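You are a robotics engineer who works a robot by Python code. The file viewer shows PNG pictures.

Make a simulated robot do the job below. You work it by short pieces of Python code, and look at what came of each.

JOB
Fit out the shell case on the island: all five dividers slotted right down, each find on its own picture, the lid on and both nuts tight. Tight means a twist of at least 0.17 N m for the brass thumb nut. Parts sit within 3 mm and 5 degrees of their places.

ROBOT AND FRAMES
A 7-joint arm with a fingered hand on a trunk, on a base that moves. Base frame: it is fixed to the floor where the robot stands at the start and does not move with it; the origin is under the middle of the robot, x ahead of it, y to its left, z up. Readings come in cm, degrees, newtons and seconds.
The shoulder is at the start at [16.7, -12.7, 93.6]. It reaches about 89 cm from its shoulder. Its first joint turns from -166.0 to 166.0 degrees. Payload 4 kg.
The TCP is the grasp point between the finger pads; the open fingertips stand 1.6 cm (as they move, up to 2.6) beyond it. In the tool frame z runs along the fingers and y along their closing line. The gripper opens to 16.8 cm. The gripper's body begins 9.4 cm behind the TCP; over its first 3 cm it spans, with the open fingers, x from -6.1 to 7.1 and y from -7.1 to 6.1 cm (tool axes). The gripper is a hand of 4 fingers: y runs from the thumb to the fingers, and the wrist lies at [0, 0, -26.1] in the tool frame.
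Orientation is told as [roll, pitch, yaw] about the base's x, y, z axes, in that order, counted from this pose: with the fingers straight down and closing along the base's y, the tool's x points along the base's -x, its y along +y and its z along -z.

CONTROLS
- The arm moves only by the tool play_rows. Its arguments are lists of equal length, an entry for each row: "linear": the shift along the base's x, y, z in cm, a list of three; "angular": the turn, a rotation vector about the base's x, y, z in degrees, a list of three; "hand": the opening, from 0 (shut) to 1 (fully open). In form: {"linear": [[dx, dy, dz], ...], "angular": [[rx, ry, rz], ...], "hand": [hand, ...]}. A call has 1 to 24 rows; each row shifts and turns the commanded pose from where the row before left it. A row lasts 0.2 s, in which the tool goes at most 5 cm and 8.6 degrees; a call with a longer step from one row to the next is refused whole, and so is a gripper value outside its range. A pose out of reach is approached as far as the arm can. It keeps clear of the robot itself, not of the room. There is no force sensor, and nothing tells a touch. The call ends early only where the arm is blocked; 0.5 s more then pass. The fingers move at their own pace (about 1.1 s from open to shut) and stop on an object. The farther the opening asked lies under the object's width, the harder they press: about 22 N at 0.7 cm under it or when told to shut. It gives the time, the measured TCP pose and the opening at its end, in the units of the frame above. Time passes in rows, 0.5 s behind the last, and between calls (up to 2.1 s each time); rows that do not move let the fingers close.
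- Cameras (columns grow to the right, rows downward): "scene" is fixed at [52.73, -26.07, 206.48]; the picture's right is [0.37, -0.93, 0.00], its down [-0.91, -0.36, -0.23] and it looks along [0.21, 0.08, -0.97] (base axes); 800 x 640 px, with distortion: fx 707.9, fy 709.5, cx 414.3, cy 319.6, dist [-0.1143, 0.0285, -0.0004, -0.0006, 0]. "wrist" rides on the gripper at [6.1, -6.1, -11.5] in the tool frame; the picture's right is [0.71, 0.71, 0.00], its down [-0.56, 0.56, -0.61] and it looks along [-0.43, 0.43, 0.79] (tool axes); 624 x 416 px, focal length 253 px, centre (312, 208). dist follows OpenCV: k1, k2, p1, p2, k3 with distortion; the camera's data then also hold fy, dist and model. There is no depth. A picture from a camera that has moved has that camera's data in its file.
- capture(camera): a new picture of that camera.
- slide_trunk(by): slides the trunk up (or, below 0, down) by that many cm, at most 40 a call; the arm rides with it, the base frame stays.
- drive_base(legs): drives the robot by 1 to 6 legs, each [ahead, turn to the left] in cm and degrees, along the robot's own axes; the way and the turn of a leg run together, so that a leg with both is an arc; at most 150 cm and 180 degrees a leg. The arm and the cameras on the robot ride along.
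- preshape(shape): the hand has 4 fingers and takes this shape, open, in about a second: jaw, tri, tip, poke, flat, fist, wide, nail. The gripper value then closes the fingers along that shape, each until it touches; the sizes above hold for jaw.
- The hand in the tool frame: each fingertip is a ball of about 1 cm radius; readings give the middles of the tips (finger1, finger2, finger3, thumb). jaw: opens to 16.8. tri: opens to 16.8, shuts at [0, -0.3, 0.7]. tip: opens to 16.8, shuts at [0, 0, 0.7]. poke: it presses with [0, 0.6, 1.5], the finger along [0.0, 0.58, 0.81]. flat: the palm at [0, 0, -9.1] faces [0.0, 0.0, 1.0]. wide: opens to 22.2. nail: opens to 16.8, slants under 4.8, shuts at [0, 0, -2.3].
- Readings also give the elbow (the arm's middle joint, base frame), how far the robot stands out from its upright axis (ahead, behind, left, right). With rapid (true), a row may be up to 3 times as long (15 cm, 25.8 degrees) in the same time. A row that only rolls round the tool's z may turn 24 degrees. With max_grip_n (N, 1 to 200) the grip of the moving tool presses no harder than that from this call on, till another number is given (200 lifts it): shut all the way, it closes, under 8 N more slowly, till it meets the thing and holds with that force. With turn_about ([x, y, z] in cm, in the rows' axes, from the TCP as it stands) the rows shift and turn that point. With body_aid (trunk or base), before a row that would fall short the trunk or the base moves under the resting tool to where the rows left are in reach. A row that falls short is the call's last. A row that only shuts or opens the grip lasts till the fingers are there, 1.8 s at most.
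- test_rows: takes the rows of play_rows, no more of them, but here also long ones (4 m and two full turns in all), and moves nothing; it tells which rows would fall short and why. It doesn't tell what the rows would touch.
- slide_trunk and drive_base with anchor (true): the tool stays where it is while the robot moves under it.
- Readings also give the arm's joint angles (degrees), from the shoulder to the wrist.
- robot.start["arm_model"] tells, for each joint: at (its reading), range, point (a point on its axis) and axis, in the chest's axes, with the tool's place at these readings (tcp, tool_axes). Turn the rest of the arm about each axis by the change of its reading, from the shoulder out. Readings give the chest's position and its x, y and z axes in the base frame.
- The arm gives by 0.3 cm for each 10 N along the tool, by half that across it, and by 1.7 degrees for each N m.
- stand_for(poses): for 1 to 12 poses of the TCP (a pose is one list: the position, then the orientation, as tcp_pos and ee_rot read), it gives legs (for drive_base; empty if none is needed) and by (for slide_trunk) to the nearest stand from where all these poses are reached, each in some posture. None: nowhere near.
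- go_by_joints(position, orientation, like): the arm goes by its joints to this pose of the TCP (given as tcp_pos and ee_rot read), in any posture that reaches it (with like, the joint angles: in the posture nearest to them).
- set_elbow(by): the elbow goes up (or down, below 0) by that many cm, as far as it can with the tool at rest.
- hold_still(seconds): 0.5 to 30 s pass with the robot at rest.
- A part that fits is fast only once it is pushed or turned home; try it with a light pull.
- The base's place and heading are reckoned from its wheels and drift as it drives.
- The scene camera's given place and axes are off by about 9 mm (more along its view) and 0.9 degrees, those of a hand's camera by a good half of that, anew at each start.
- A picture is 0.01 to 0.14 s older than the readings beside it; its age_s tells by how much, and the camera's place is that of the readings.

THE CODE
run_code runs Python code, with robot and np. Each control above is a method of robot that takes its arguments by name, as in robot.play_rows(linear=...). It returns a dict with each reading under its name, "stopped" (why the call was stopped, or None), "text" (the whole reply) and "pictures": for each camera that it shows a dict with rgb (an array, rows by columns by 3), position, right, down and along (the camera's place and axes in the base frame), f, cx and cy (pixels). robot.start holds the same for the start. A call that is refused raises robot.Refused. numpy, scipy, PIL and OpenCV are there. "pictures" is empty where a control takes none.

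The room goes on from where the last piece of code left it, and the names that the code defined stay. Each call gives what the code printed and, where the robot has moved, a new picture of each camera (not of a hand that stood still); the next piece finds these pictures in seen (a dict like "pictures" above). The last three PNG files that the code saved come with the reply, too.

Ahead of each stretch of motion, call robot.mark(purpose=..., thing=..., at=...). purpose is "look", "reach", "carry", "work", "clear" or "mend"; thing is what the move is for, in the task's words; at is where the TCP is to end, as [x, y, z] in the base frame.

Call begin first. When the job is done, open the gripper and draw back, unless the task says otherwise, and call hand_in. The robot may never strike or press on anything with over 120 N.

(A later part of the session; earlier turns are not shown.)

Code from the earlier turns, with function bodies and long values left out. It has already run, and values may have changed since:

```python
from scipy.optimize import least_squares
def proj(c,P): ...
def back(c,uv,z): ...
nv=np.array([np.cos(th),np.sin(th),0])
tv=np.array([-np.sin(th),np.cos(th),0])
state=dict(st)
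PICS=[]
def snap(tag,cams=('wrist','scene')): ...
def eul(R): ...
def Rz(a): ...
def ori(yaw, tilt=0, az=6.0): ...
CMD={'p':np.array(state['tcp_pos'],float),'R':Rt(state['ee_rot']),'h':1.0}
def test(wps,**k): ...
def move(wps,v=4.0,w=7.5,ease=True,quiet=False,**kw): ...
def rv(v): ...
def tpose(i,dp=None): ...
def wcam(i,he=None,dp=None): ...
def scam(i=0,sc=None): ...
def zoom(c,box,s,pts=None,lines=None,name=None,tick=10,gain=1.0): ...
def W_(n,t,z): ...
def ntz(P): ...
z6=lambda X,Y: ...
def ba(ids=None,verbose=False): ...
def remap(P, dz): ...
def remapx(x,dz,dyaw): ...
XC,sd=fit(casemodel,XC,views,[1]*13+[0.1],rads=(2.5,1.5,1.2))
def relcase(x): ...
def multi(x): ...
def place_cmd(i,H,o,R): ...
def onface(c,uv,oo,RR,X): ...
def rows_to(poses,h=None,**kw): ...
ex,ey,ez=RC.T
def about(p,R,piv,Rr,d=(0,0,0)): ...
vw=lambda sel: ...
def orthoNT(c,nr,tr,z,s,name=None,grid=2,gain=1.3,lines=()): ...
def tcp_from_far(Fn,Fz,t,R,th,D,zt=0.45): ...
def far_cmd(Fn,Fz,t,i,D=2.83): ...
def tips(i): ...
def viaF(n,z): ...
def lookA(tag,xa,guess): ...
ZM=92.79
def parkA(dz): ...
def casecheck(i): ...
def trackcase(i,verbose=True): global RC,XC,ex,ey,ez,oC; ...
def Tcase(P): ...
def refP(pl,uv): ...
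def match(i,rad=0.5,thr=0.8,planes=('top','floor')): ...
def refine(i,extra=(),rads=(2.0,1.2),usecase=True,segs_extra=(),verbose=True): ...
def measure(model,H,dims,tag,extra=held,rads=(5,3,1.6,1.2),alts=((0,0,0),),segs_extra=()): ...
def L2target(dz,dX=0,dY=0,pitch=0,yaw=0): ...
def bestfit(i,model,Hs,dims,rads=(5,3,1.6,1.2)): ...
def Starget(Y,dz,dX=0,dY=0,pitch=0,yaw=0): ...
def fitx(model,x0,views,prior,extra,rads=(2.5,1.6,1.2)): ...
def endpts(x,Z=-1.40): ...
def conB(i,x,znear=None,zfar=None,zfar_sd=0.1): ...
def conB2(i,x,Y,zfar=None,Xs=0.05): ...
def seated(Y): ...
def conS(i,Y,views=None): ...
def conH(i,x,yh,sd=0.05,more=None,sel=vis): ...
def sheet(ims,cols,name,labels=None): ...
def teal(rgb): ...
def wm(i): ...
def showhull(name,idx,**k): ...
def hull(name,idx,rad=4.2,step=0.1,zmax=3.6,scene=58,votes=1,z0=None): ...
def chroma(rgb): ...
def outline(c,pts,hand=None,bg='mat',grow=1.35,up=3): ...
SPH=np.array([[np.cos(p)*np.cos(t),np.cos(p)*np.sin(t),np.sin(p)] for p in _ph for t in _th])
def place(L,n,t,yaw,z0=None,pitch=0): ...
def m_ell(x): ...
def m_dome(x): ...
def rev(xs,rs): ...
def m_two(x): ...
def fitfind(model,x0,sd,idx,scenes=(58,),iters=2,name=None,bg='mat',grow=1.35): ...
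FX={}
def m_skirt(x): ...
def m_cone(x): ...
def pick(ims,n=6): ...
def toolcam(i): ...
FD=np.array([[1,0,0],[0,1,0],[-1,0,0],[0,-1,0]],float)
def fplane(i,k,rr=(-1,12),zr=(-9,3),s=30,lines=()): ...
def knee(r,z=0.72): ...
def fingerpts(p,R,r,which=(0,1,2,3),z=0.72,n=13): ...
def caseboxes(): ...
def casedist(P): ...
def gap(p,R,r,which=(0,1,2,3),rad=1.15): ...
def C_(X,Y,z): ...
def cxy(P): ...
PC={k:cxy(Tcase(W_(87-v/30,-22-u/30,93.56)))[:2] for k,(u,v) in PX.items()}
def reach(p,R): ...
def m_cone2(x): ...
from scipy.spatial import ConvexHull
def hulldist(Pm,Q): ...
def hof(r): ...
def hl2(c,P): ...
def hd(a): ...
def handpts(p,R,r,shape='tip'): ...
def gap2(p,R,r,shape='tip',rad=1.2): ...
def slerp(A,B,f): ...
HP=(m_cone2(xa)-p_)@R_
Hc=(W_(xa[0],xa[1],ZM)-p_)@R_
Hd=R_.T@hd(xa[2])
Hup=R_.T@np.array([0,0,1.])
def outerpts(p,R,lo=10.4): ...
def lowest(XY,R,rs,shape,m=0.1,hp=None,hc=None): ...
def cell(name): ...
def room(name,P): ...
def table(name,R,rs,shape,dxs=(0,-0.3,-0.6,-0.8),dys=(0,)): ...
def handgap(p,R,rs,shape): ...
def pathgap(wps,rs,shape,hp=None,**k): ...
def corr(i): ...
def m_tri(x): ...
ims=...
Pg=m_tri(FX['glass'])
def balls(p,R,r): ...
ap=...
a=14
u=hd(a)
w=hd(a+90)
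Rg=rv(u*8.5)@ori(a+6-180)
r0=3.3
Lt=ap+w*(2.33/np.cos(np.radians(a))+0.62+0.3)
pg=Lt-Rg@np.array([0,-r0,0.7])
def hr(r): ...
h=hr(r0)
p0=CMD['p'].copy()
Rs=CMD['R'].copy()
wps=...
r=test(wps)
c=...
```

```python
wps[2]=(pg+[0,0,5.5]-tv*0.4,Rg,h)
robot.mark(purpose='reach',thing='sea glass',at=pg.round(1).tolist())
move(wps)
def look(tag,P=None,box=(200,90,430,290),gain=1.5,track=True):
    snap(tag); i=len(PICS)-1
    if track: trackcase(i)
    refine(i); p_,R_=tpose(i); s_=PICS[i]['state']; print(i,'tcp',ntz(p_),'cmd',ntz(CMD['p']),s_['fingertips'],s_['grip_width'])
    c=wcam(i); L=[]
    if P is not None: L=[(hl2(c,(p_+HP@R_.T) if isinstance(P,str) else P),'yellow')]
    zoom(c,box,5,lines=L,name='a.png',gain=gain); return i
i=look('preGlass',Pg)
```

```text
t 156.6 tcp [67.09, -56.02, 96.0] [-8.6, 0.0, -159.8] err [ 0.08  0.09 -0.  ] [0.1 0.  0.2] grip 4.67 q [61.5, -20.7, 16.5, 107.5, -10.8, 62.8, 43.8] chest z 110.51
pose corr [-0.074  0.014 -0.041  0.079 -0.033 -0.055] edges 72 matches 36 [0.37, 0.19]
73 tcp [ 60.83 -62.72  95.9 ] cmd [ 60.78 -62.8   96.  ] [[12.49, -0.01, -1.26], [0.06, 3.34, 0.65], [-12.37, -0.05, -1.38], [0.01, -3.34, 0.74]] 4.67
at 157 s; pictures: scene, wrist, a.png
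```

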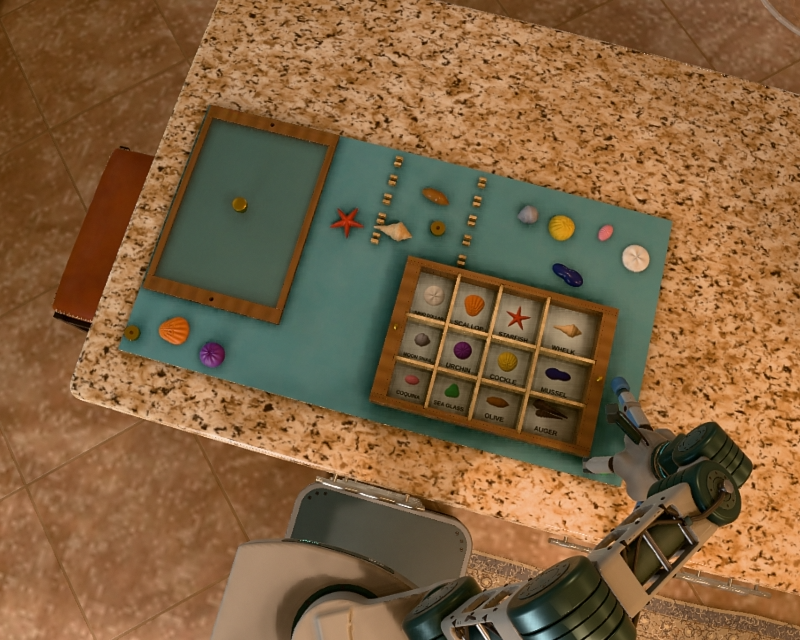

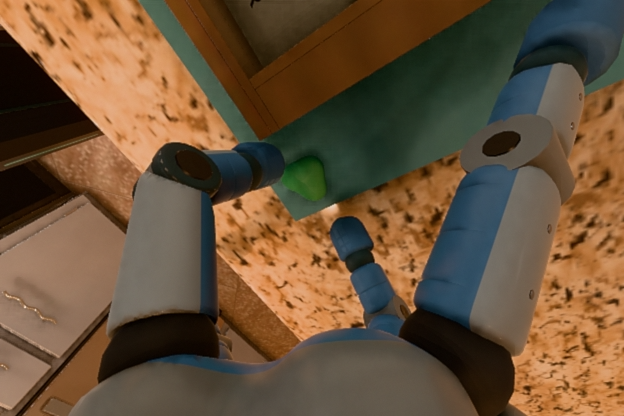

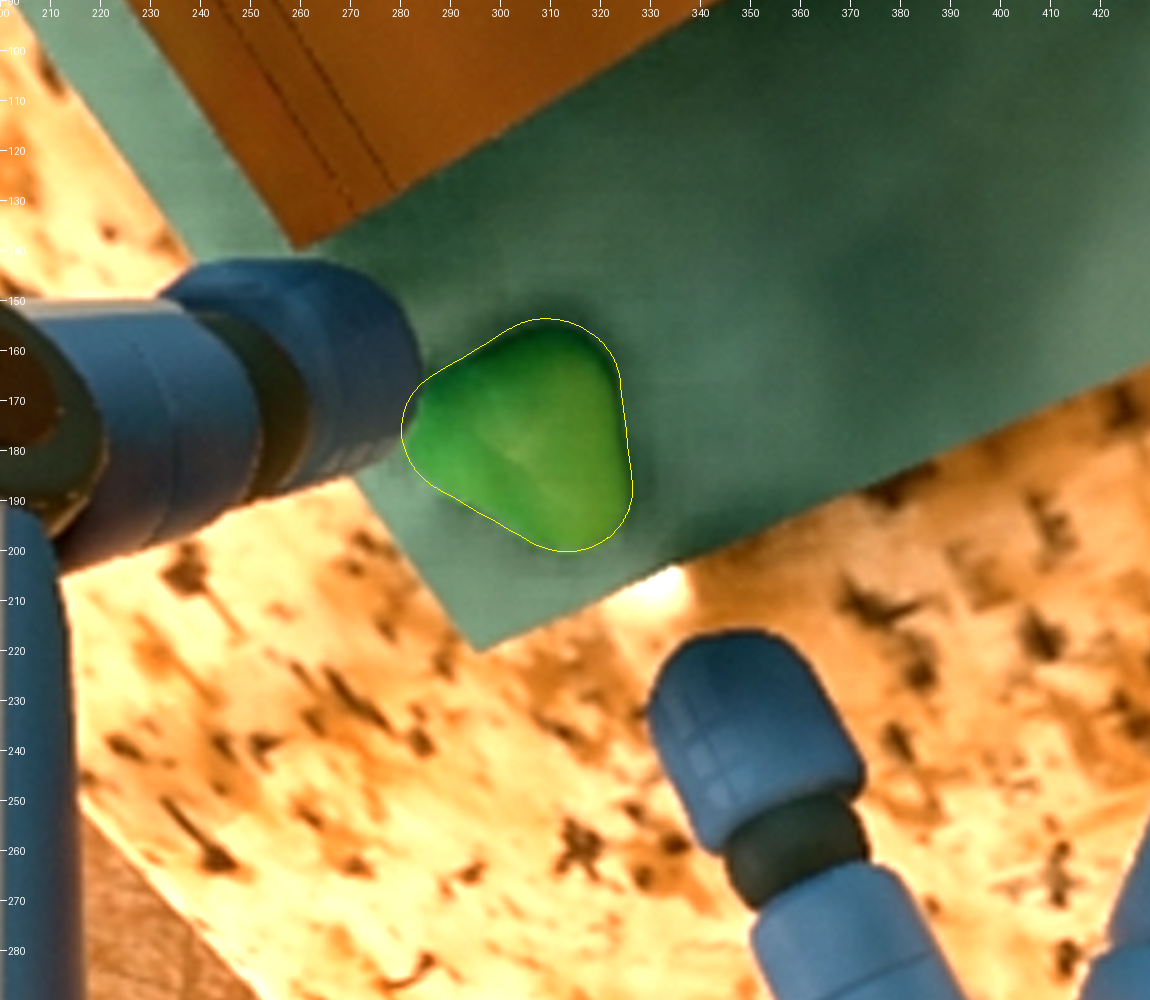

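```python
pq=pg+[0,0,0.04]-tv*0.05
rows_to([(pq+[0,0,z],Rg) for z in (0.9,0.3,0)]+[(pq-w*0.35,Rg),(pq-w*0.7,Rg)]); print(state['fingertips'])
pq2=pq-w*0.75+[0,0,0.09]
rows_to([(pq2,Rg,0.0)]*5,max_grip_n=8); print(state['fingertips'])
i=look('gripGlass',Pg,box=(230,120,400,270),gain=1.8)
```

```text
t 158.0 tcp [67.2, -56.78, 94.18] [-8.6, 0.0, -159.9] err [-0.06  0.03 -0.06] [0.1 0.  0.1] grip 4.65 q [61.6, -20.3, 19.2, 107.4, -9.8, 60.2, 42.3] chest z 110.5
[[12.49, -0.01, -1.26], [-0.07, 3.22, 0.6], [-12.37, -0.05, -1.38], [0.01, -3.34, 0.74]]
t 159.5 tcp [67.17, -56.86, 94.24] [-8.6, 0.1, -159.9] err [-0.1   0.   -0.09] [ 0.1 -0.1  0.1] grip 2.65 q [61.6, -20.3, 19.2, 107.2, -9.8, 60.3, 42.2] chest z 110.5
[[12.06, 0.04, -1.0], [0.0, 1.89, 0.58], [-12.16, -0.03, -1.0], [-0.02, -2.39, 0.61]]
pose corr [-0.011  0.073  0.02   0.007 -0.021 -0.094] edges 53 matches 30 [0.36, 0.25]
74 tcp [ 60.92 -63.56  94.25] cmd [ 60.96 -63.58  94.33] [[12.06, 0.04, -1.0], [0.0, 1.89, 0.58], [-12.16, -0.03, -1.0], [-0.02, -2.39, 0.61]] 2.65
at 159 s; pictures: scene, wrist, a.png
```

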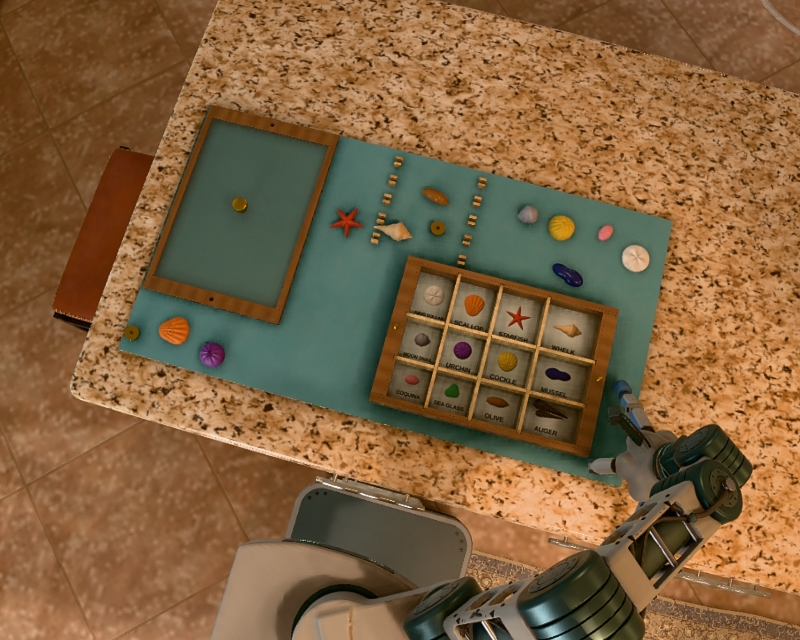

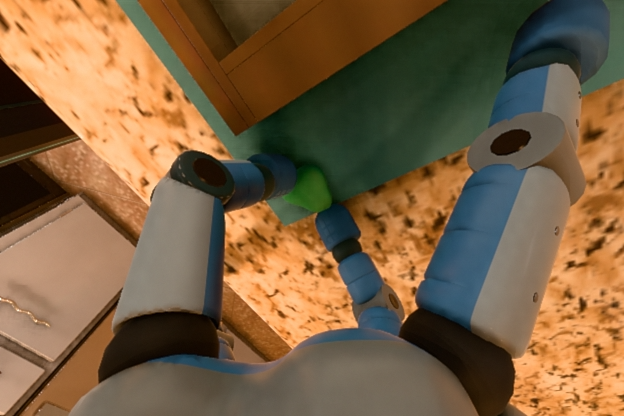

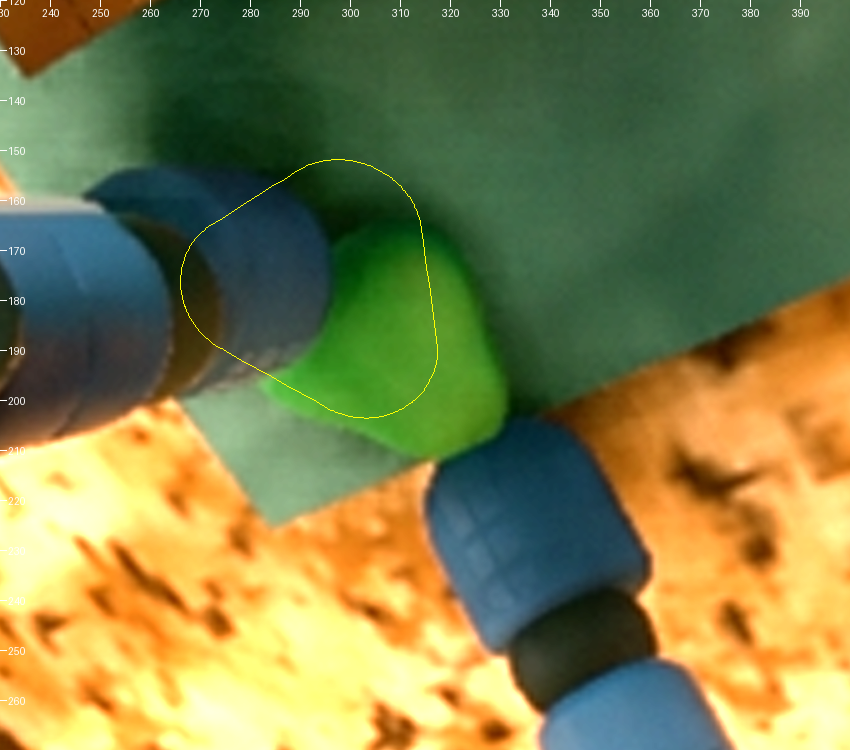

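```python
robot.mark(purpose='carry',thing='sea glass',at=C_(*PC['glass'],97.5).round(1).tolist())
rows_to([(pq2+[0,0,z],Rg,0.0) for z in (0.0,0.15,0.6,1.4,2.2)]); print(state['fingertips'])
i=look('liftGlass',None,box=(230,120,400,270),gain=1.8)
```

```text
t 161.0 tcp [67.12, -56.62, 96.38] [-8.6, 0.1, -159.9] err [-0.15  0.24 -0.15] [ 0.1 -0.1  0.1] grip 1.77 q [63.7, -22.9, 17.4, 105.0, -11.3, 64.2, 44.5] chest z 110.52
[[12.06, 0.04, -1.0], [0.02, 1.33, 0.58], [-12.16, -0.03, -1.0], [0.03, -2.11, 0.57]]
pose corr [ 0.037 -0.026  0.071  0.019 -0.011 -0.077] edges 61 matches 36 [0.38, 0.24]
75 tcp [ 60.87 -63.42  96.42] cmd [ 60.96 -63.58  96.53] [[12.06, 0.04, -1.0], [0.02, 1.33, 0.58], [-12.16, -0.03, -1.0], [0.03, -2.11, 0.57]] 1.77
at 161 s; pictures: scene, wrist, a.png
```

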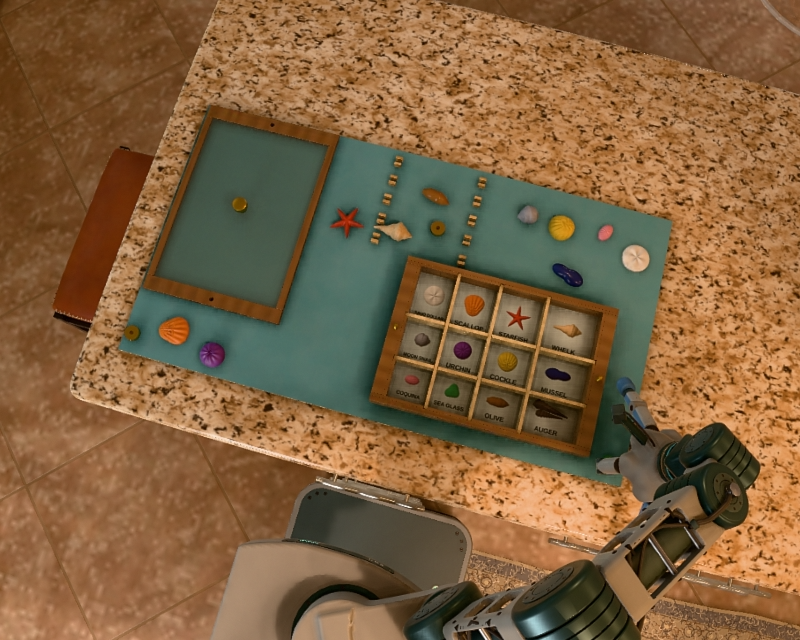

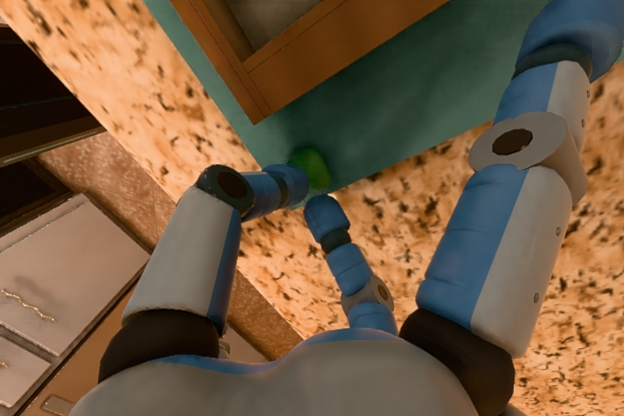

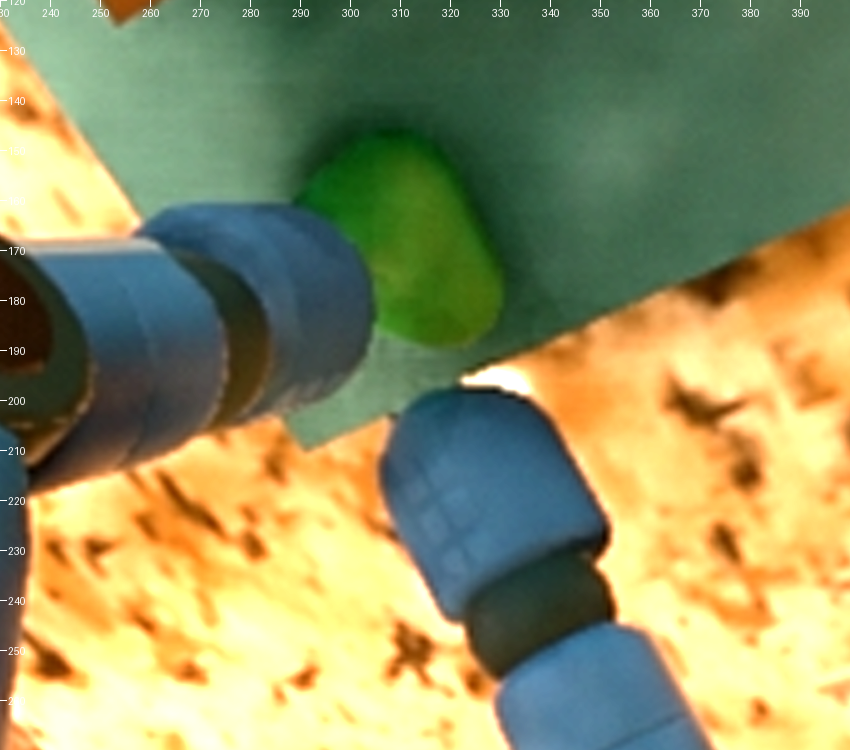

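```python
xg=FX['glass'].copy(); sdp=[1,1,30]+[1e-4]*5
x0=xg.copy(); P=back(wcam(75),(308,168),ZM+0.4); x0[:3]=[P@nv,P@tv,-75]
xg,ims=fitfind(m_tri,x0,sdp,[75],scenes=(),name='glass',grow=1.15,iters=3)
c=wcam(75); Pg=m_tri(xg)
print('corner',ntz(back(wcam(73),(296,220.3),ZM)),ntz(back(wcam(73),(236,138),ZM)))
zoom(c,(230,120,400,270),6,lines=[(hl2(c,Pg),'yellow')],name='a.png',gain=1.8)
orthoNT(scam(58),(46,66),(-72,-44),91.83,30,'b.png',grid=2)
orthoNT(wcam(73),(46,66),(-72,-44),91.83,30,'c.png',grid=2)
```

```text
glass [ 61.12 -62.16 -74.31   0.76   0.95   0.64   0.07   1.3 ] [(75, 21, 0.5)]
corner [ 58.19 -64.59  92.79] [ 58.11 -57.36  92.79]
at 161 s; pictures: a.png, b.png, c.png
```

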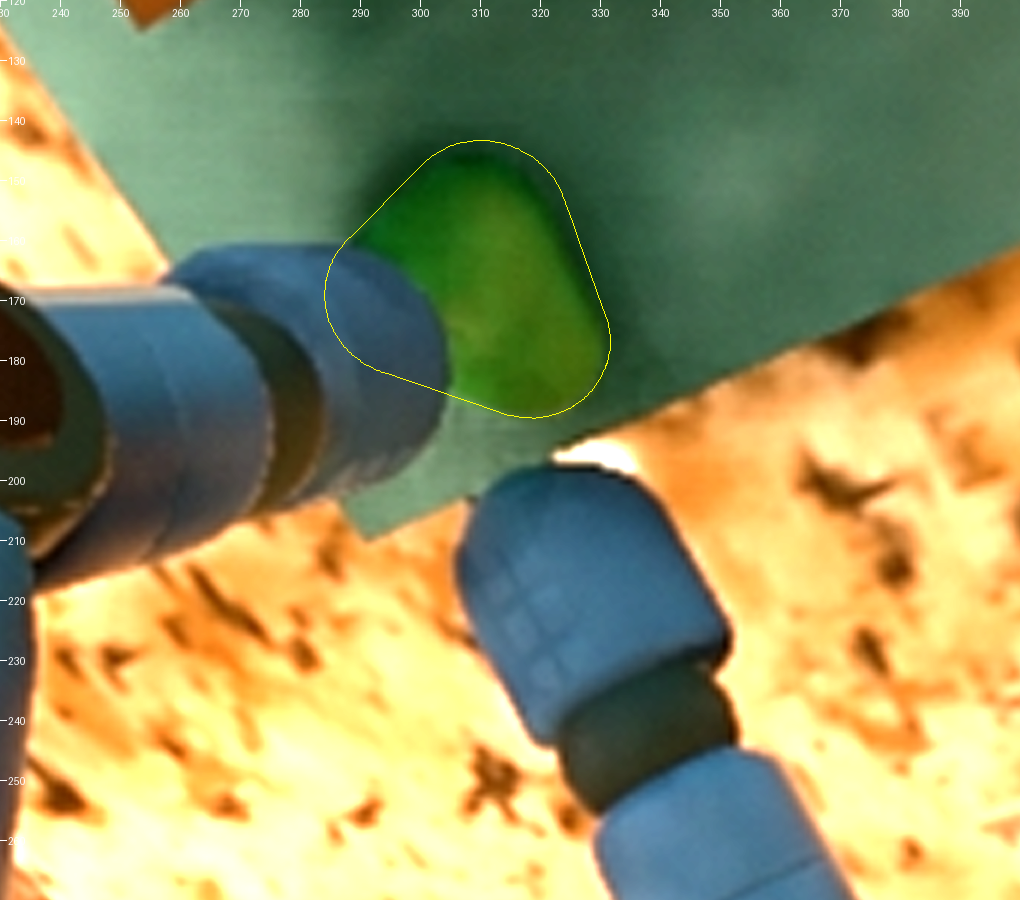

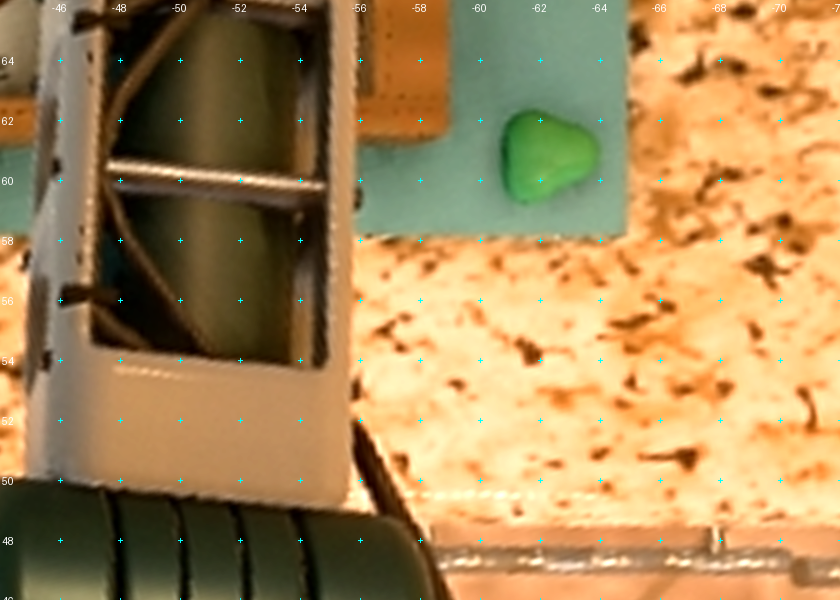

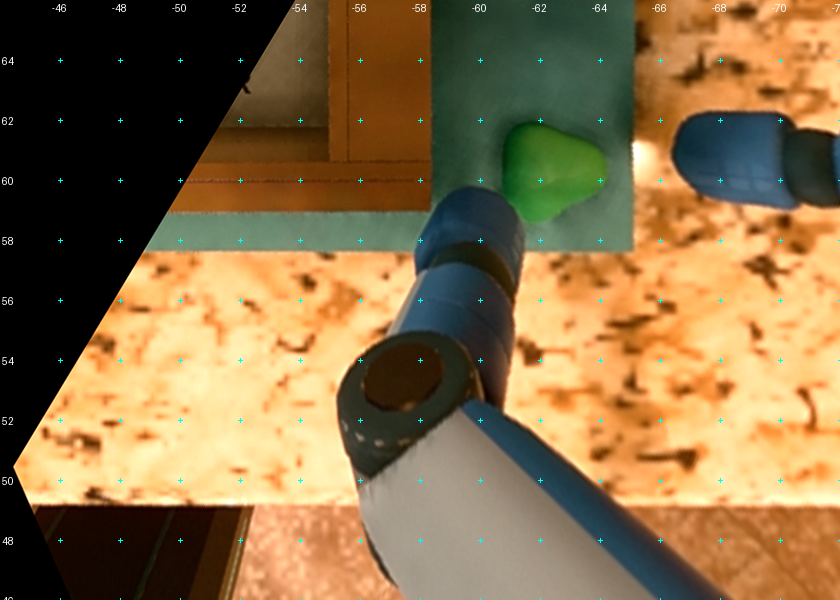

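```python
Cg=W_(61.1,-62.17,0); a=13; u=hd(a); w=hd(a+90); Rg=rv(u*7)@ori(a+6-180); r0=3.3
Lt=Cg+w*(1.33+0.62+0.3)+u*0.15; Lt[2]=ZM+1.22
pg=Lt-Rg@np.array([0,-r0,0.7]); T=balls(pg,Rg,r0); print([ntz(t) for t in T],(hulldist(Pg,T)-0.92).round(2),handgap(pg,Rg,(r0+0.15,),'tip'),casedist(outerpts(pg,Rg)).min()-1.25)
for tl in (7,8.5):
  for a_ in (11,13,15):
    R_=rv(hd(a_)*tl)@ori(a_+6-180); L_=Cg+hd(a_+90)*2.25+hd(a_)*0.1; L_[2]=ZM+1.22; p_=L_-R_@np.array([0,-r0,0.7])
    print(tl,a_,round(casedist(fingerpts(p_,R_,r0+.15,(3,),n=40)).min()-1.15,2),round(casedist(outerpts(p_,R_)).min()-1.25,2))
```

```text
[array([ 62.21, -66.33,  93.21]), array([ 60.74, -59.94,  94.01])] [1.48 0.4 ] -0.08665704832891663 1.5480320720687466
7 11 -0.14 1.99
7 13 -0.06 1.56
7 15 0.04 1.13
8.5 11 -0.08 2.03
8.5 13 -0.0 1.6
8.5 15 0.09 1.16
at 161 s; pictures: none, as the robot has not moved
```

```python
a=16; u=hd(a); w=hd(a+90); Rg=rv(u*8)@ori(a+6-180); r0=3.3
Lt=Cg+w*2.2; Lt[2]=ZM+1.24
pg=Lt-Rg@np.array([0,-r0,0.7]); T=balls(pg,Rg,r0); print([ntz(t) for t in T],(hulldist(Pg,T)-0.92).round(2),handgap(pg,Rg,(r0+0.15,),'tip'))
robot.mark(purpose='mend',thing='sea glass',at=W_(58.4,-64.4,94.2).round(1).tolist())
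h=hr(r0); pq=pg-tv*0.08+[0,0,0.05]
rows_to([(pq+[0,0,2.0],Rg,h),(pq+[0,0,1.8],Rg,h),(pq+[0,0,1.5],Rg,h),(pq+[0,0,0.8],Rg,h),(pq+[0,0,0.25],Rg,h),(pq,Rg,h)]); print(state['fingertips'])
pq2=pq+[0,0,0.1]
rows_to([(pq2,Rg,0.0)]*5,max_grip_n=4); print(state['fingertips'])
i=look('holdGlass',Pg,box=(230,120,400,270),gain=1.8)
```

```text
[array([ 62.3 , -66.34,  93.11]), array([ 60.49, -60.06,  94.03])] [1.49 0.38] 0.23643821698526946
t 163.0 tcp [67.64, -56.49, 94.22] [-8.1, 0.1, -157.9] err [-0.07  0.11 -0.09] [ 0.1 -0.1  0.1] grip 4.64 q [63.4, -23.9, 19.8, 106.3, -9.3, 60.3, 41.6] chest z 110.52
[[12.37, 0.05, -1.14], [-0.02, 3.32, 0.7], [-12.4, -0.05, -1.33], [0.02, -3.35, 0.65]]
t 164.4 tcp [67.61, -56.49, 94.36] [-8.1, 0.1, -157.9] err [-0.1   0.11 -0.05] [ 0.1 -0.1  0.1] grip 2.57 q [63.4, -23.8, 19.7, 106.2, -9.3, 60.5, 41.6] chest z 110.52
[[11.9, -0.07, -0.89], [-0.04, 2.16, 0.54], [-11.99, -0.02, -0.89], [0.0, -2.11, 0.52]]
pose corr [ 0.029  0.047  0.02   0.042 -0.013 -0.076] edges 63 matches 34 [0.3, 0.19]
76 tcp [ 61.37 -63.31  94.35] cmd [ 61.42 -63.37  94.41] [[11.9, -0.07, -0.89], [-0.04, 2.16, 0.54], [-11.99, -0.02, -0.89], [0.0, -2.11, 0.52]] 2.57
at 164 s; pictures: scene, wrist, a.png
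```

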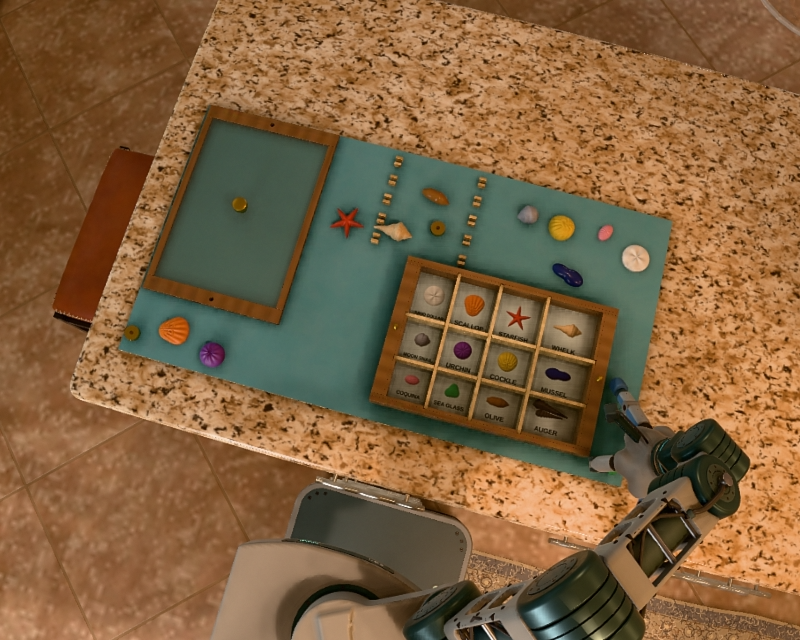

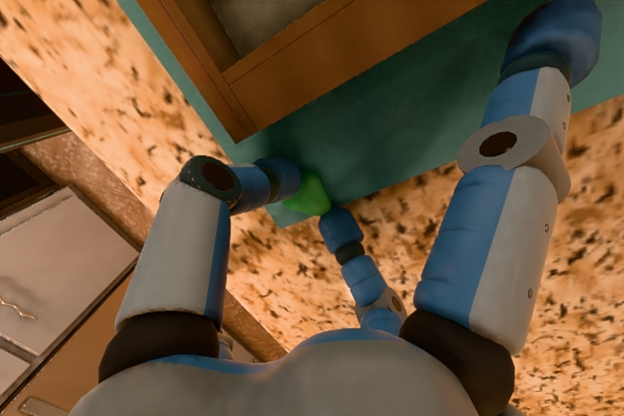

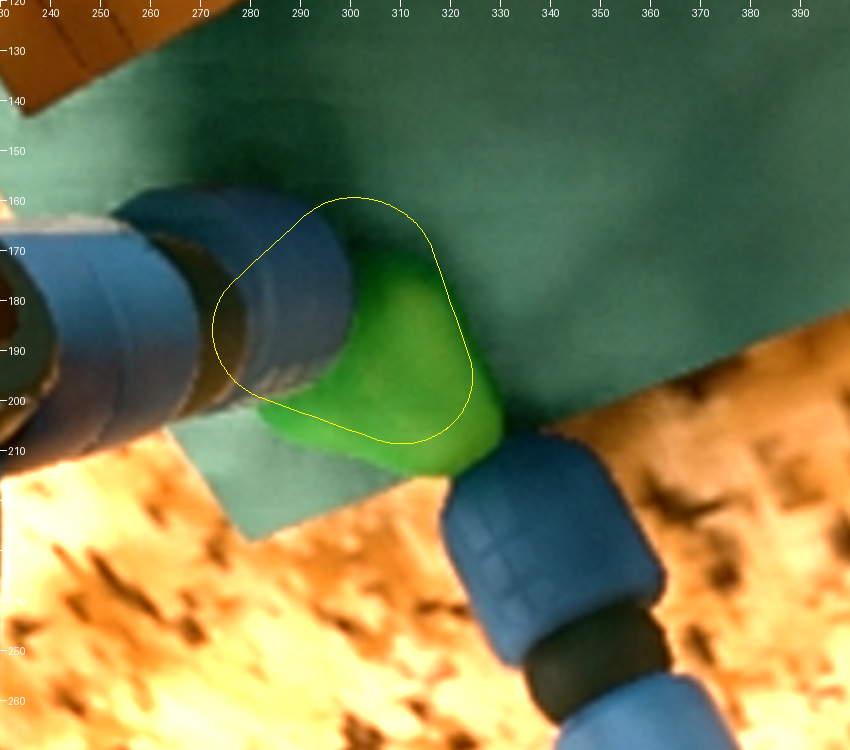

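```python
def fitpts(model,x0,free,obs,sd=None):
    """obs: (cam, pixel on the outline); fit the free parameters so that the outline passes through them"""
    x0=np.array(x0,float)
    def res(y):
        x=x0.copy(); x[free]=y; P=model(x); out=[]
        for c,uvs in obs:
            E=ConvexHull(proj(c,P)).equations; out+=list((np.array(uvs,float)@E[:,:2].T+E[:,2]).max(1))
        return np.concatenate([out,(y-x0[free])/(np.array(sd) if sd is not None else 50)])
    s=least_squares(res,x0[free],x_scale=np.array([0.1 if k<2 else 2 for k in free])); x=x0.copy(); x[free]=s.x; print(x[:3].round(2),s.fun.round(1)); return x
c=wcam(76)
xg=fitpts(m_tri,[61.25,-62.9,-74,*xg[3:]],[0,1,2],[(c,[(281.5,202),(287,208),(300,211),(314,215),(319,215.3),(330,203),(327,192),(321,178),(313,171.5)])]); Pg=m_tri(xg)
zoom(c,(230,120,400,270),6,lines=[(hl2(c,Pg),'yellow')],name='a.png',gain=1.8)
```

```text
[ 61.14 -62.82 -69.18] [-0.7  0.2 -0.6 -0.4 -0.  -0.5  0.1  0.4 -1.2 -0.   0.   0.1]
at 164 s; pictures: a.png
```

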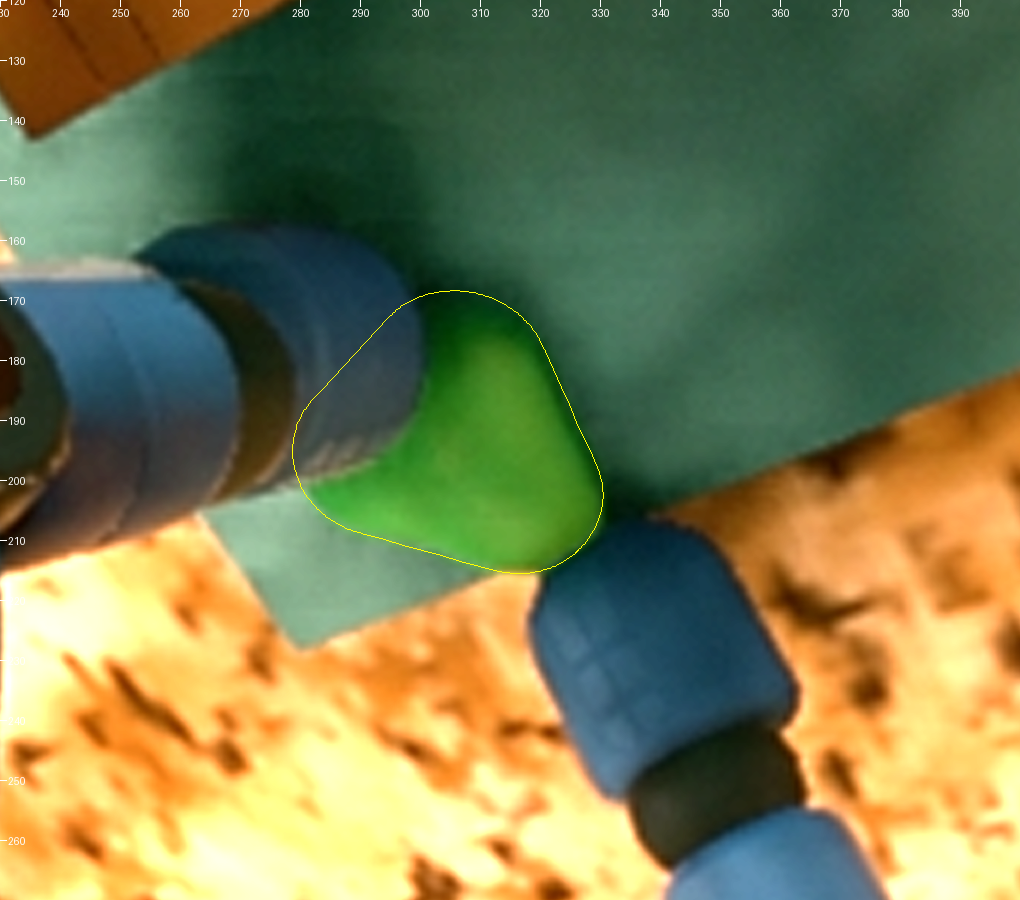

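```python
d=-2.53*nv-1.1*tv; pq3=pq2+d
rows_to([(pq2+x,Rg,0.0) for x in (-0.1*nv-0.3*tv,-0.6*nv-0.7*tv,-1.4*nv-1.0*tv,-2.15*nv-1.1*tv,d)]); print(state['fingertips'])
x1=xg.copy(); x1[:2]+=[-2.53,-1.1]
i=look('dragGlass',m_tri(x1),box=(230,120,400,270),gain=1.8)
```

```text
t 165.9 tcp [65.12, -57.68, 94.38] [-8.2, 0.1, -157.9] err [-0.19  0.28 -0.03] [ 0.2 -0.   0.1] grip 2.43 q [65.8, -23.7, 17.6, 109.1, -8.6, 59.9, 38.4] chest z 110.52
[[10.97, -0.02, -0.24], [0.0, 2.1, 0.58], [-11.26, 0.0, -0.32], [0.04, -1.95, 0.68]]
pose corr [ 0.074  0.026  0.086 -0.027  0.013 -0.036] edges 5 matches 29 [0.7, 0.21]
77 tcp [ 58.83 -64.22  94.41] cmd [ 58.89 -64.47  94.41] [[10.97, -0.02, -0.24], [0.0, 2.1, 0.58], [-11.26, 0.0, -0.32], [0.04, -1.95, 0.68]] 2.43
at 166 s; pictures: scene, wrist, a.png
```

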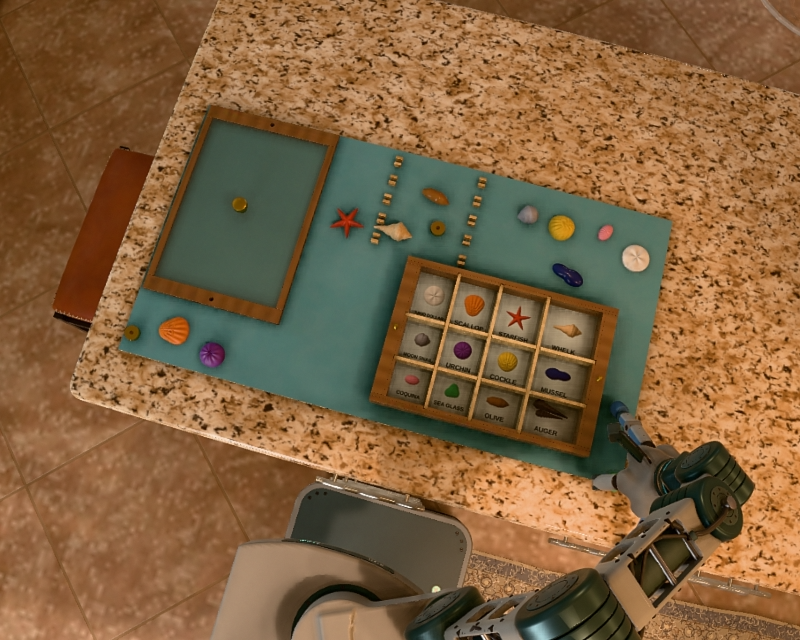

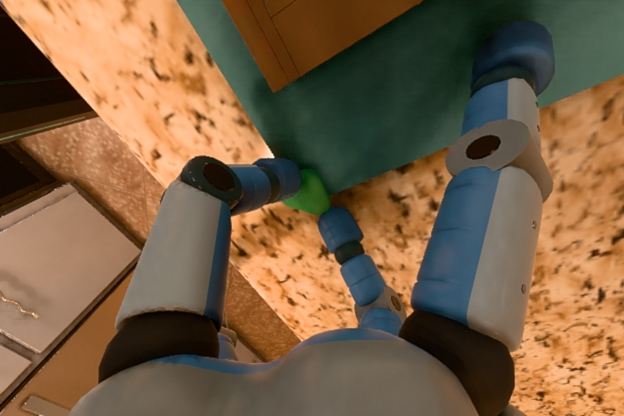

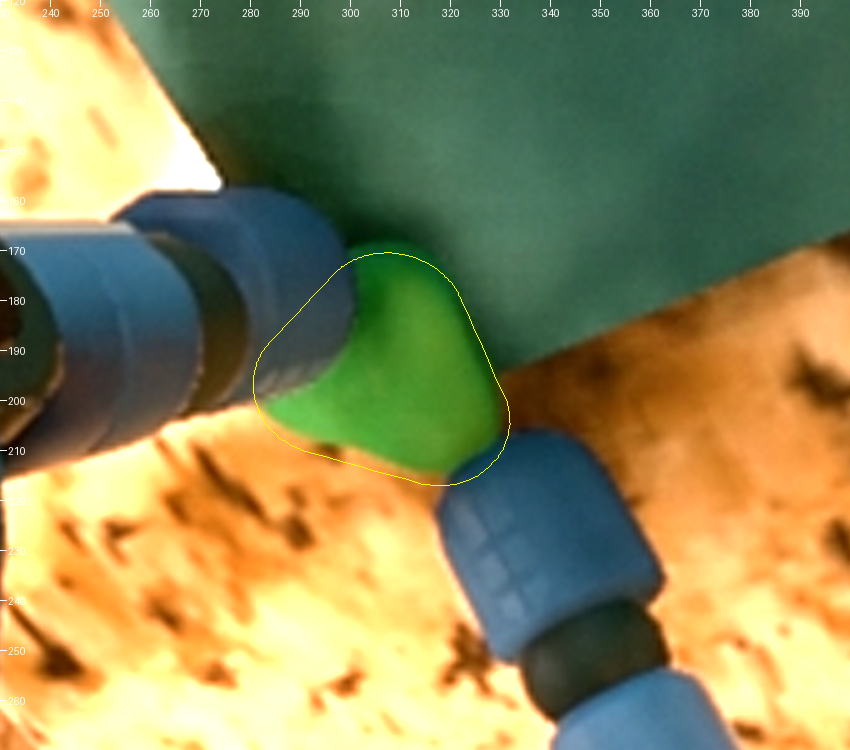

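```python
c=wcam(77)
xg=fitpts(m_tri,x1,[0,1,2],[(c,[(282,201),(288,206.5),(301,209.5),(313,214),(318,214.5),(330,201),(327,190),(321,176),(313,169.5)])]); Pg=m_tri(xg)
print('edges',ntz(back(c,(273.5,156),ZM)),ntz(back(c,(332,193.5),ZM)))
Cg=W_(xg[0],xg[1],0); a=23; u=hd(a); w=hd(a+90); Rg=rv(u*4.5)@ori(a+6-180); r0=3.0
G=Cg-u*0.5-w*0.35; G[2]=ZM+0.56; pg=G-Rg[:,2]*0.7
for r_ in (r0,2.4): T=balls(pg,Rg,r_); print([ntz(t) for t in T],(hulldist(Pg,T)-0.92).round(2))
print(handgap(pg,Rg,(r0+0.15,),'tip'),ntz(pg),'outer',[ntz(pg+Rg@np.array(v)) for v in ([12.35,0,-1.2],[10.95,0,0])])
```

```text
[ 58.65 -63.67 -70.88] [-0.5  0.1 -0.9 -0.1  0.2 -0.4  0.3  0.  -1.   0.   0.  -0. ]
edges [ 58.11 -60.78  92.79] [ 60.14 -64.58  92.79]
[array([ 59.49, -66.94,  93.11]), array([ 57.16, -61.44,  93.59])] [0.55 0.5 ]
[array([ 59.26, -66.39,  93.16]), array([ 57.39, -61.99,  93.54])] [-0.03 -0.05]
0.4501108230375692 [ 58.35 -64.24  94.05] outer [array([ 69.75, -59.5 ,  95.24]), array([ 68.43, -59.96,  94.05])]
at 166 s; pictures: none, as the robot has not moved
```

```python
pq=pg-u*0.06-tv*0.18+nv*0.05+[0,0,0.07]; h=hr(r0); p0=CMD['p'].copy(); R0_=CMD['R'].copy()
hi_=pq.copy(); hi_[2]=94.55
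rows_to([(p0,R0_,h),(p0+[0,0,0.08],R0_,h),((p0+hi_)/2+[0,0,0.05],slerp(R0_,Rg,0.5),h),(hi_,Rg,h),(pq+[0,0,0.15],Rg,h),(pq,Rg,h)]); print(state['fingertips'])
rows_to([(pq,Rg,0.0)]*5,max_grip_n=6); print(state['fingertips'])
i=look('gripGlass2',Pg,box=(230,120,400,270),gain=1.8)
```

```text
t 167.9 tcp [64.75, -57.96, 93.95] [-4.5, 0.1, -151.0] err [-0.01  0.03 -0.17] [ 0.  -0.1 -0. ] grip 4.24 q [66.8, -27.4, 15.1, 113.0, -3.6, 55.9, 29.9] chest z 110.52
[[12.4, 0.05, -1.28], [-0.01, 3.0, 0.75], [-12.47, 0.01, -1.33], [0.02, -3.03, 0.61]]
t 170.2 tcp [64.73, -57.94, 93.96] [-4.5, 0.1, -151.0] err [-0.03  0.05 -0.16] [ 0.  -0.1 -0. ] grip 2.89 q [66.8, -27.4, 15.1, 113.0, -3.6, 55.9, 29.9] chest z 110.52
[[10.79, 0.0, 0.0], [-0.09, 2.05, 0.53], [-10.03, 0.01, 0.39], [-0.05, -2.26, 0.61]]
pose corr [ 0.024  0.078  0.088 -0.013  0.077 -0.105] edges 26 matches 36 [0.24, 0.16]
78 tcp [ 58.36 -64.34  94.04] cmd [ 58.34 -64.44  94.12] [[10.79, 0.0, 0.0], [-0.09, 2.05, 0.53], [-10.03, 0.01, 0.39], [-0.05, -2.26, 0.61]] 2.89
at 170 s; pictures: scene, wrist, a.png
```

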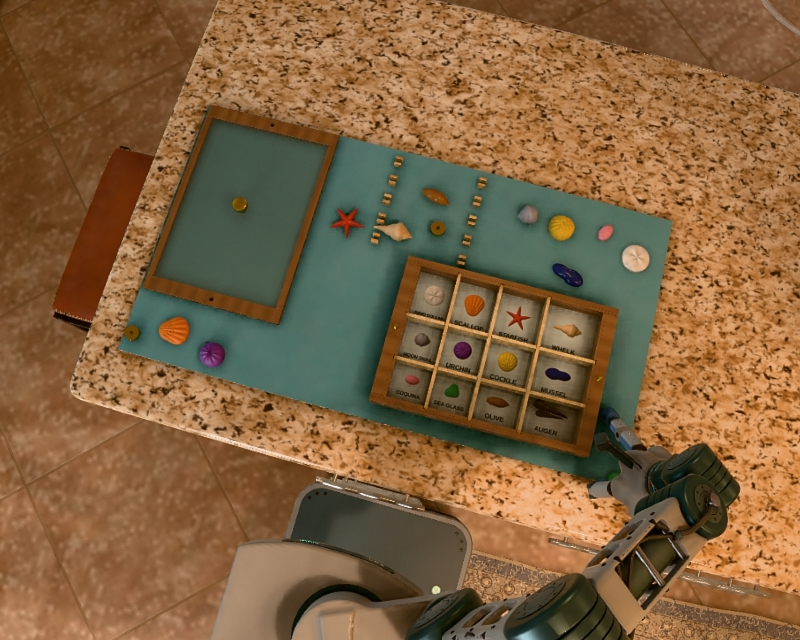

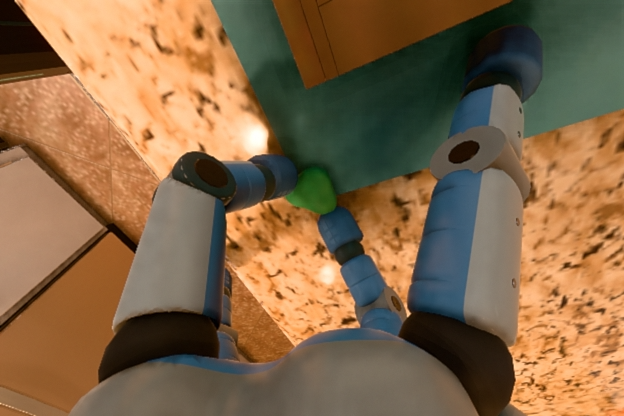

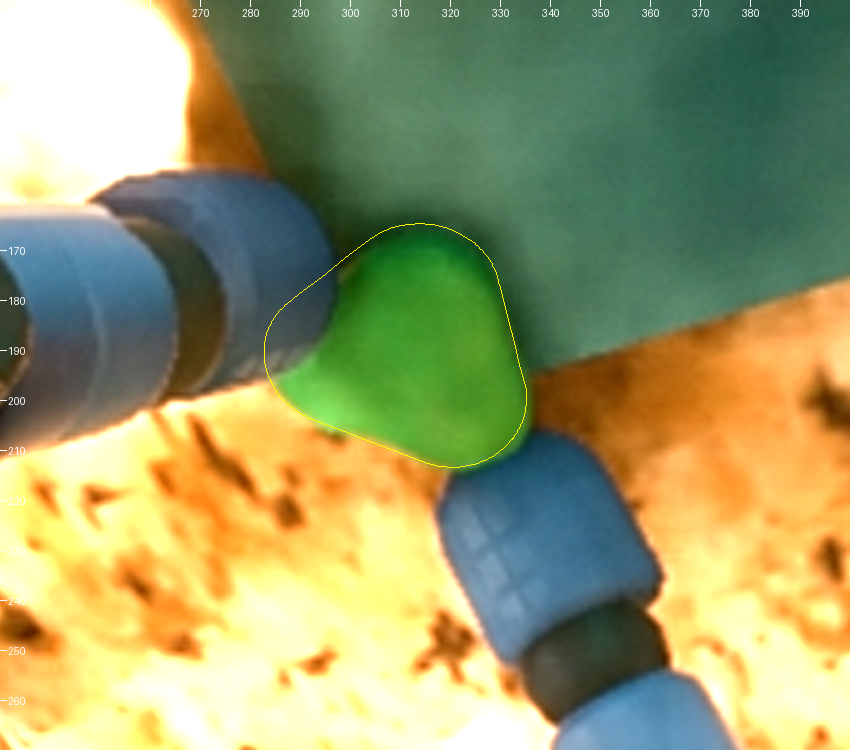

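```python
robot.mark(purpose='carry',thing='sea glass',at=C_(*PC['glass'],97.5).round(1).tolist())
rows_to([(pq+[0,0,z]-tv*0.1*z,Rg,0.0) for z in (0.2,0.7,1.5,2.3)]); print(state['fingertips'])
i=look('liftGlass2',None,box=(230,120,400,270),gain=1.8)
```

```text
t 171.5 tcp [64.69, -58.07, 96.29] [-4.5, 0.1, -151.0] err [-0.09  0.15 -0.13] [ 0.  -0.1 -0. ] grip 2.89 q [66.6, -26.6, 12.9, 110.9, -4.0, 60.2, 29.8] chest z 110.52
[[10.89, -0.02, -0.02], [-0.09, 2.05, 0.53], [-9.82, -0.04, 0.52], [-0.05, -2.26, 0.61]]
pose corr [ 0.043  0.025  0.061  0.002  0.063 -0.033] edges 26 matches 39 [0.37, 0.18]
79 tcp [ 58.34 -64.59  96.35] cmd [ 58.34 -64.67  96.42] [[10.89, -0.02, -0.02], [-0.09, 2.05, 0.53], [-9.82, -0.04, 0.52], [-0.05, -2.26, 0.61]] 2.89
at 171 s; pictures: scene, wrist, a.png
```

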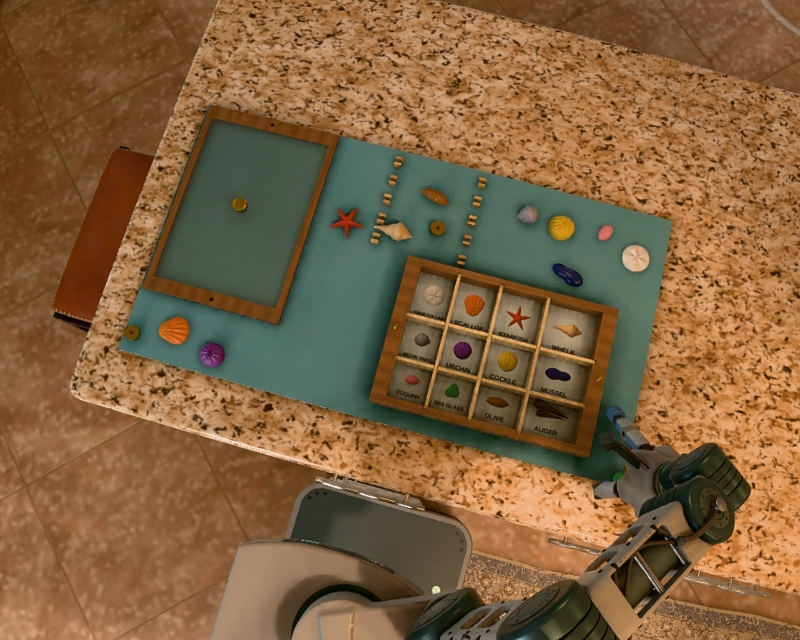

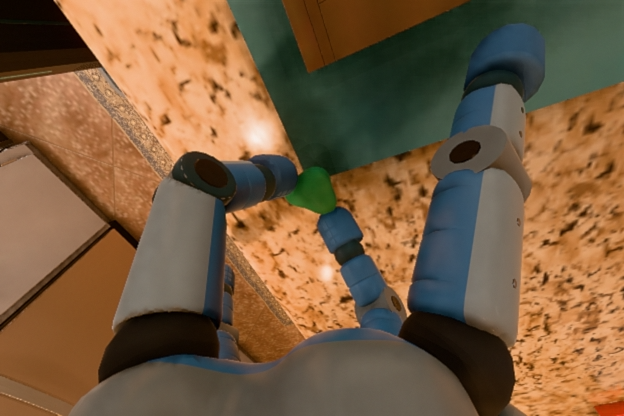

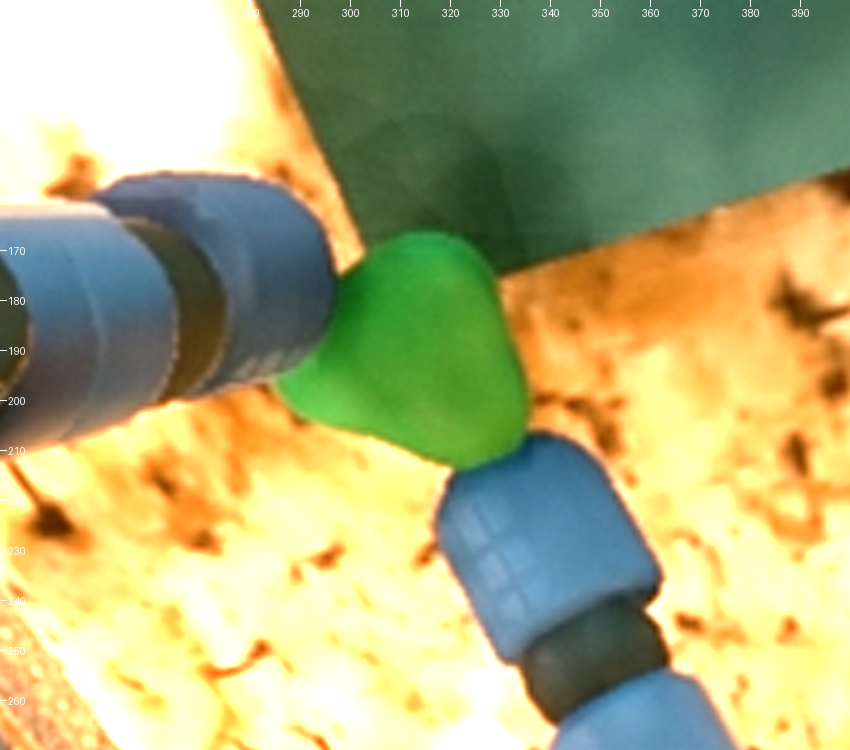

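```python
def outerpts(p,R):
    O=[]
    for T in ([12.35,-1.2],[11.2,-0.3],[10.4,0.3],[9.7,0.6]):
        Q=np.linspace(T,knee(*T),16); O+=[np.outer(Q[:,0],FD[k])+np.outer(Q[:,1],[0,0,1]) for k in (0,2)]
    return p+np.concatenate(O)@R.T
def sethold(i,P,cen,head):
    global HP,Hc,Hd,Hup,HR
    p_,R_=tpose(i); HP=(P[ConvexHull(P).vertices]-p_)@R_; Hc=(np.array([cen[0],cen[1],P[:,2].min()])-p_)@R_; Hd=R_.T@hd(head); Hup=R_.T@np.array([0,0,1.]); HR=R_
def heading(R): dd=R@Hd; return np.degrees(np.arctan2(dd@ey,dd@ex))
def scan(name,Rs,rs,shape,offs=((0,0),(-0.3,0),(-0.6,0))):
    for R in Rs:
        out=[]
        for o in offs:
            p=lowest(PC[name]+o,R,rs,shape,m=0.08); out.append('%.2f'%((p+R@Hc)[2]-93.56))
        print('heading %.0f'%heading(R),'eul',np.round(eul(R)),'drop',out,'room',room(name,p+HP@R.T))
xg[:3]=[58.68,-63.72,-70.5]; Pg=m_tri(xg)
sethold(78,Pg,W_(xg[0],xg[1],0)+hd(xg[2])*0.3,xg[2])
scan('glass',[Rz(d)@CMD['R'] for d in (-65,-55,-45,20,30,40,50,60,70)],(2.3,2.4),'tip')
```

```text
heading -136 eul [ -4.   0. 144.] drop ['2.77', '2.63', '3.23'] room [1.76 0.93 1.78 1.42]
heading -126 eul [ -4.   0. 154.] drop ['2.74', '2.71', '2.71'] room [1.85 0.94 1.7  1.43]
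heading -116 eul [ -4.   0. 164.] drop ['3.53', '3.53', '3.53'] room [1.95 0.99 1.64 1.47]
heading -51 eul [  -5.    0. -131.] drop ['3.33', '3.18', '3.18'] room [1.31 1.44 1.73 1.42]
heading -41 eul [  -4.    0. -121.] drop ['3.60', '3.40', '3.04'] room [1.3  1.35 1.81 1.42]
heading -31 eul [  -4.    0. -111.] drop ['3.80', '3.80', '3.78'] room [1.33 1.28 1.91 1.45]
heading -21 eul [  -4.    0. -101.] drop ['3.75', '3.70', '3.77'] room [1.38 1.23 1.88 1.51]
heading -11 eul [ -5.   0. -91.] drop ['3.75', '3.74', '3.66'] room [1.46 1.2  1.74 1.59]
heading -1 eul [ -4.   0. -81.] drop ['3.75', '3.75', '3.70'] room [1.56 1.19 1.61 1.7 ]
at 171 s; pictures: none, as the robot has not moved
```

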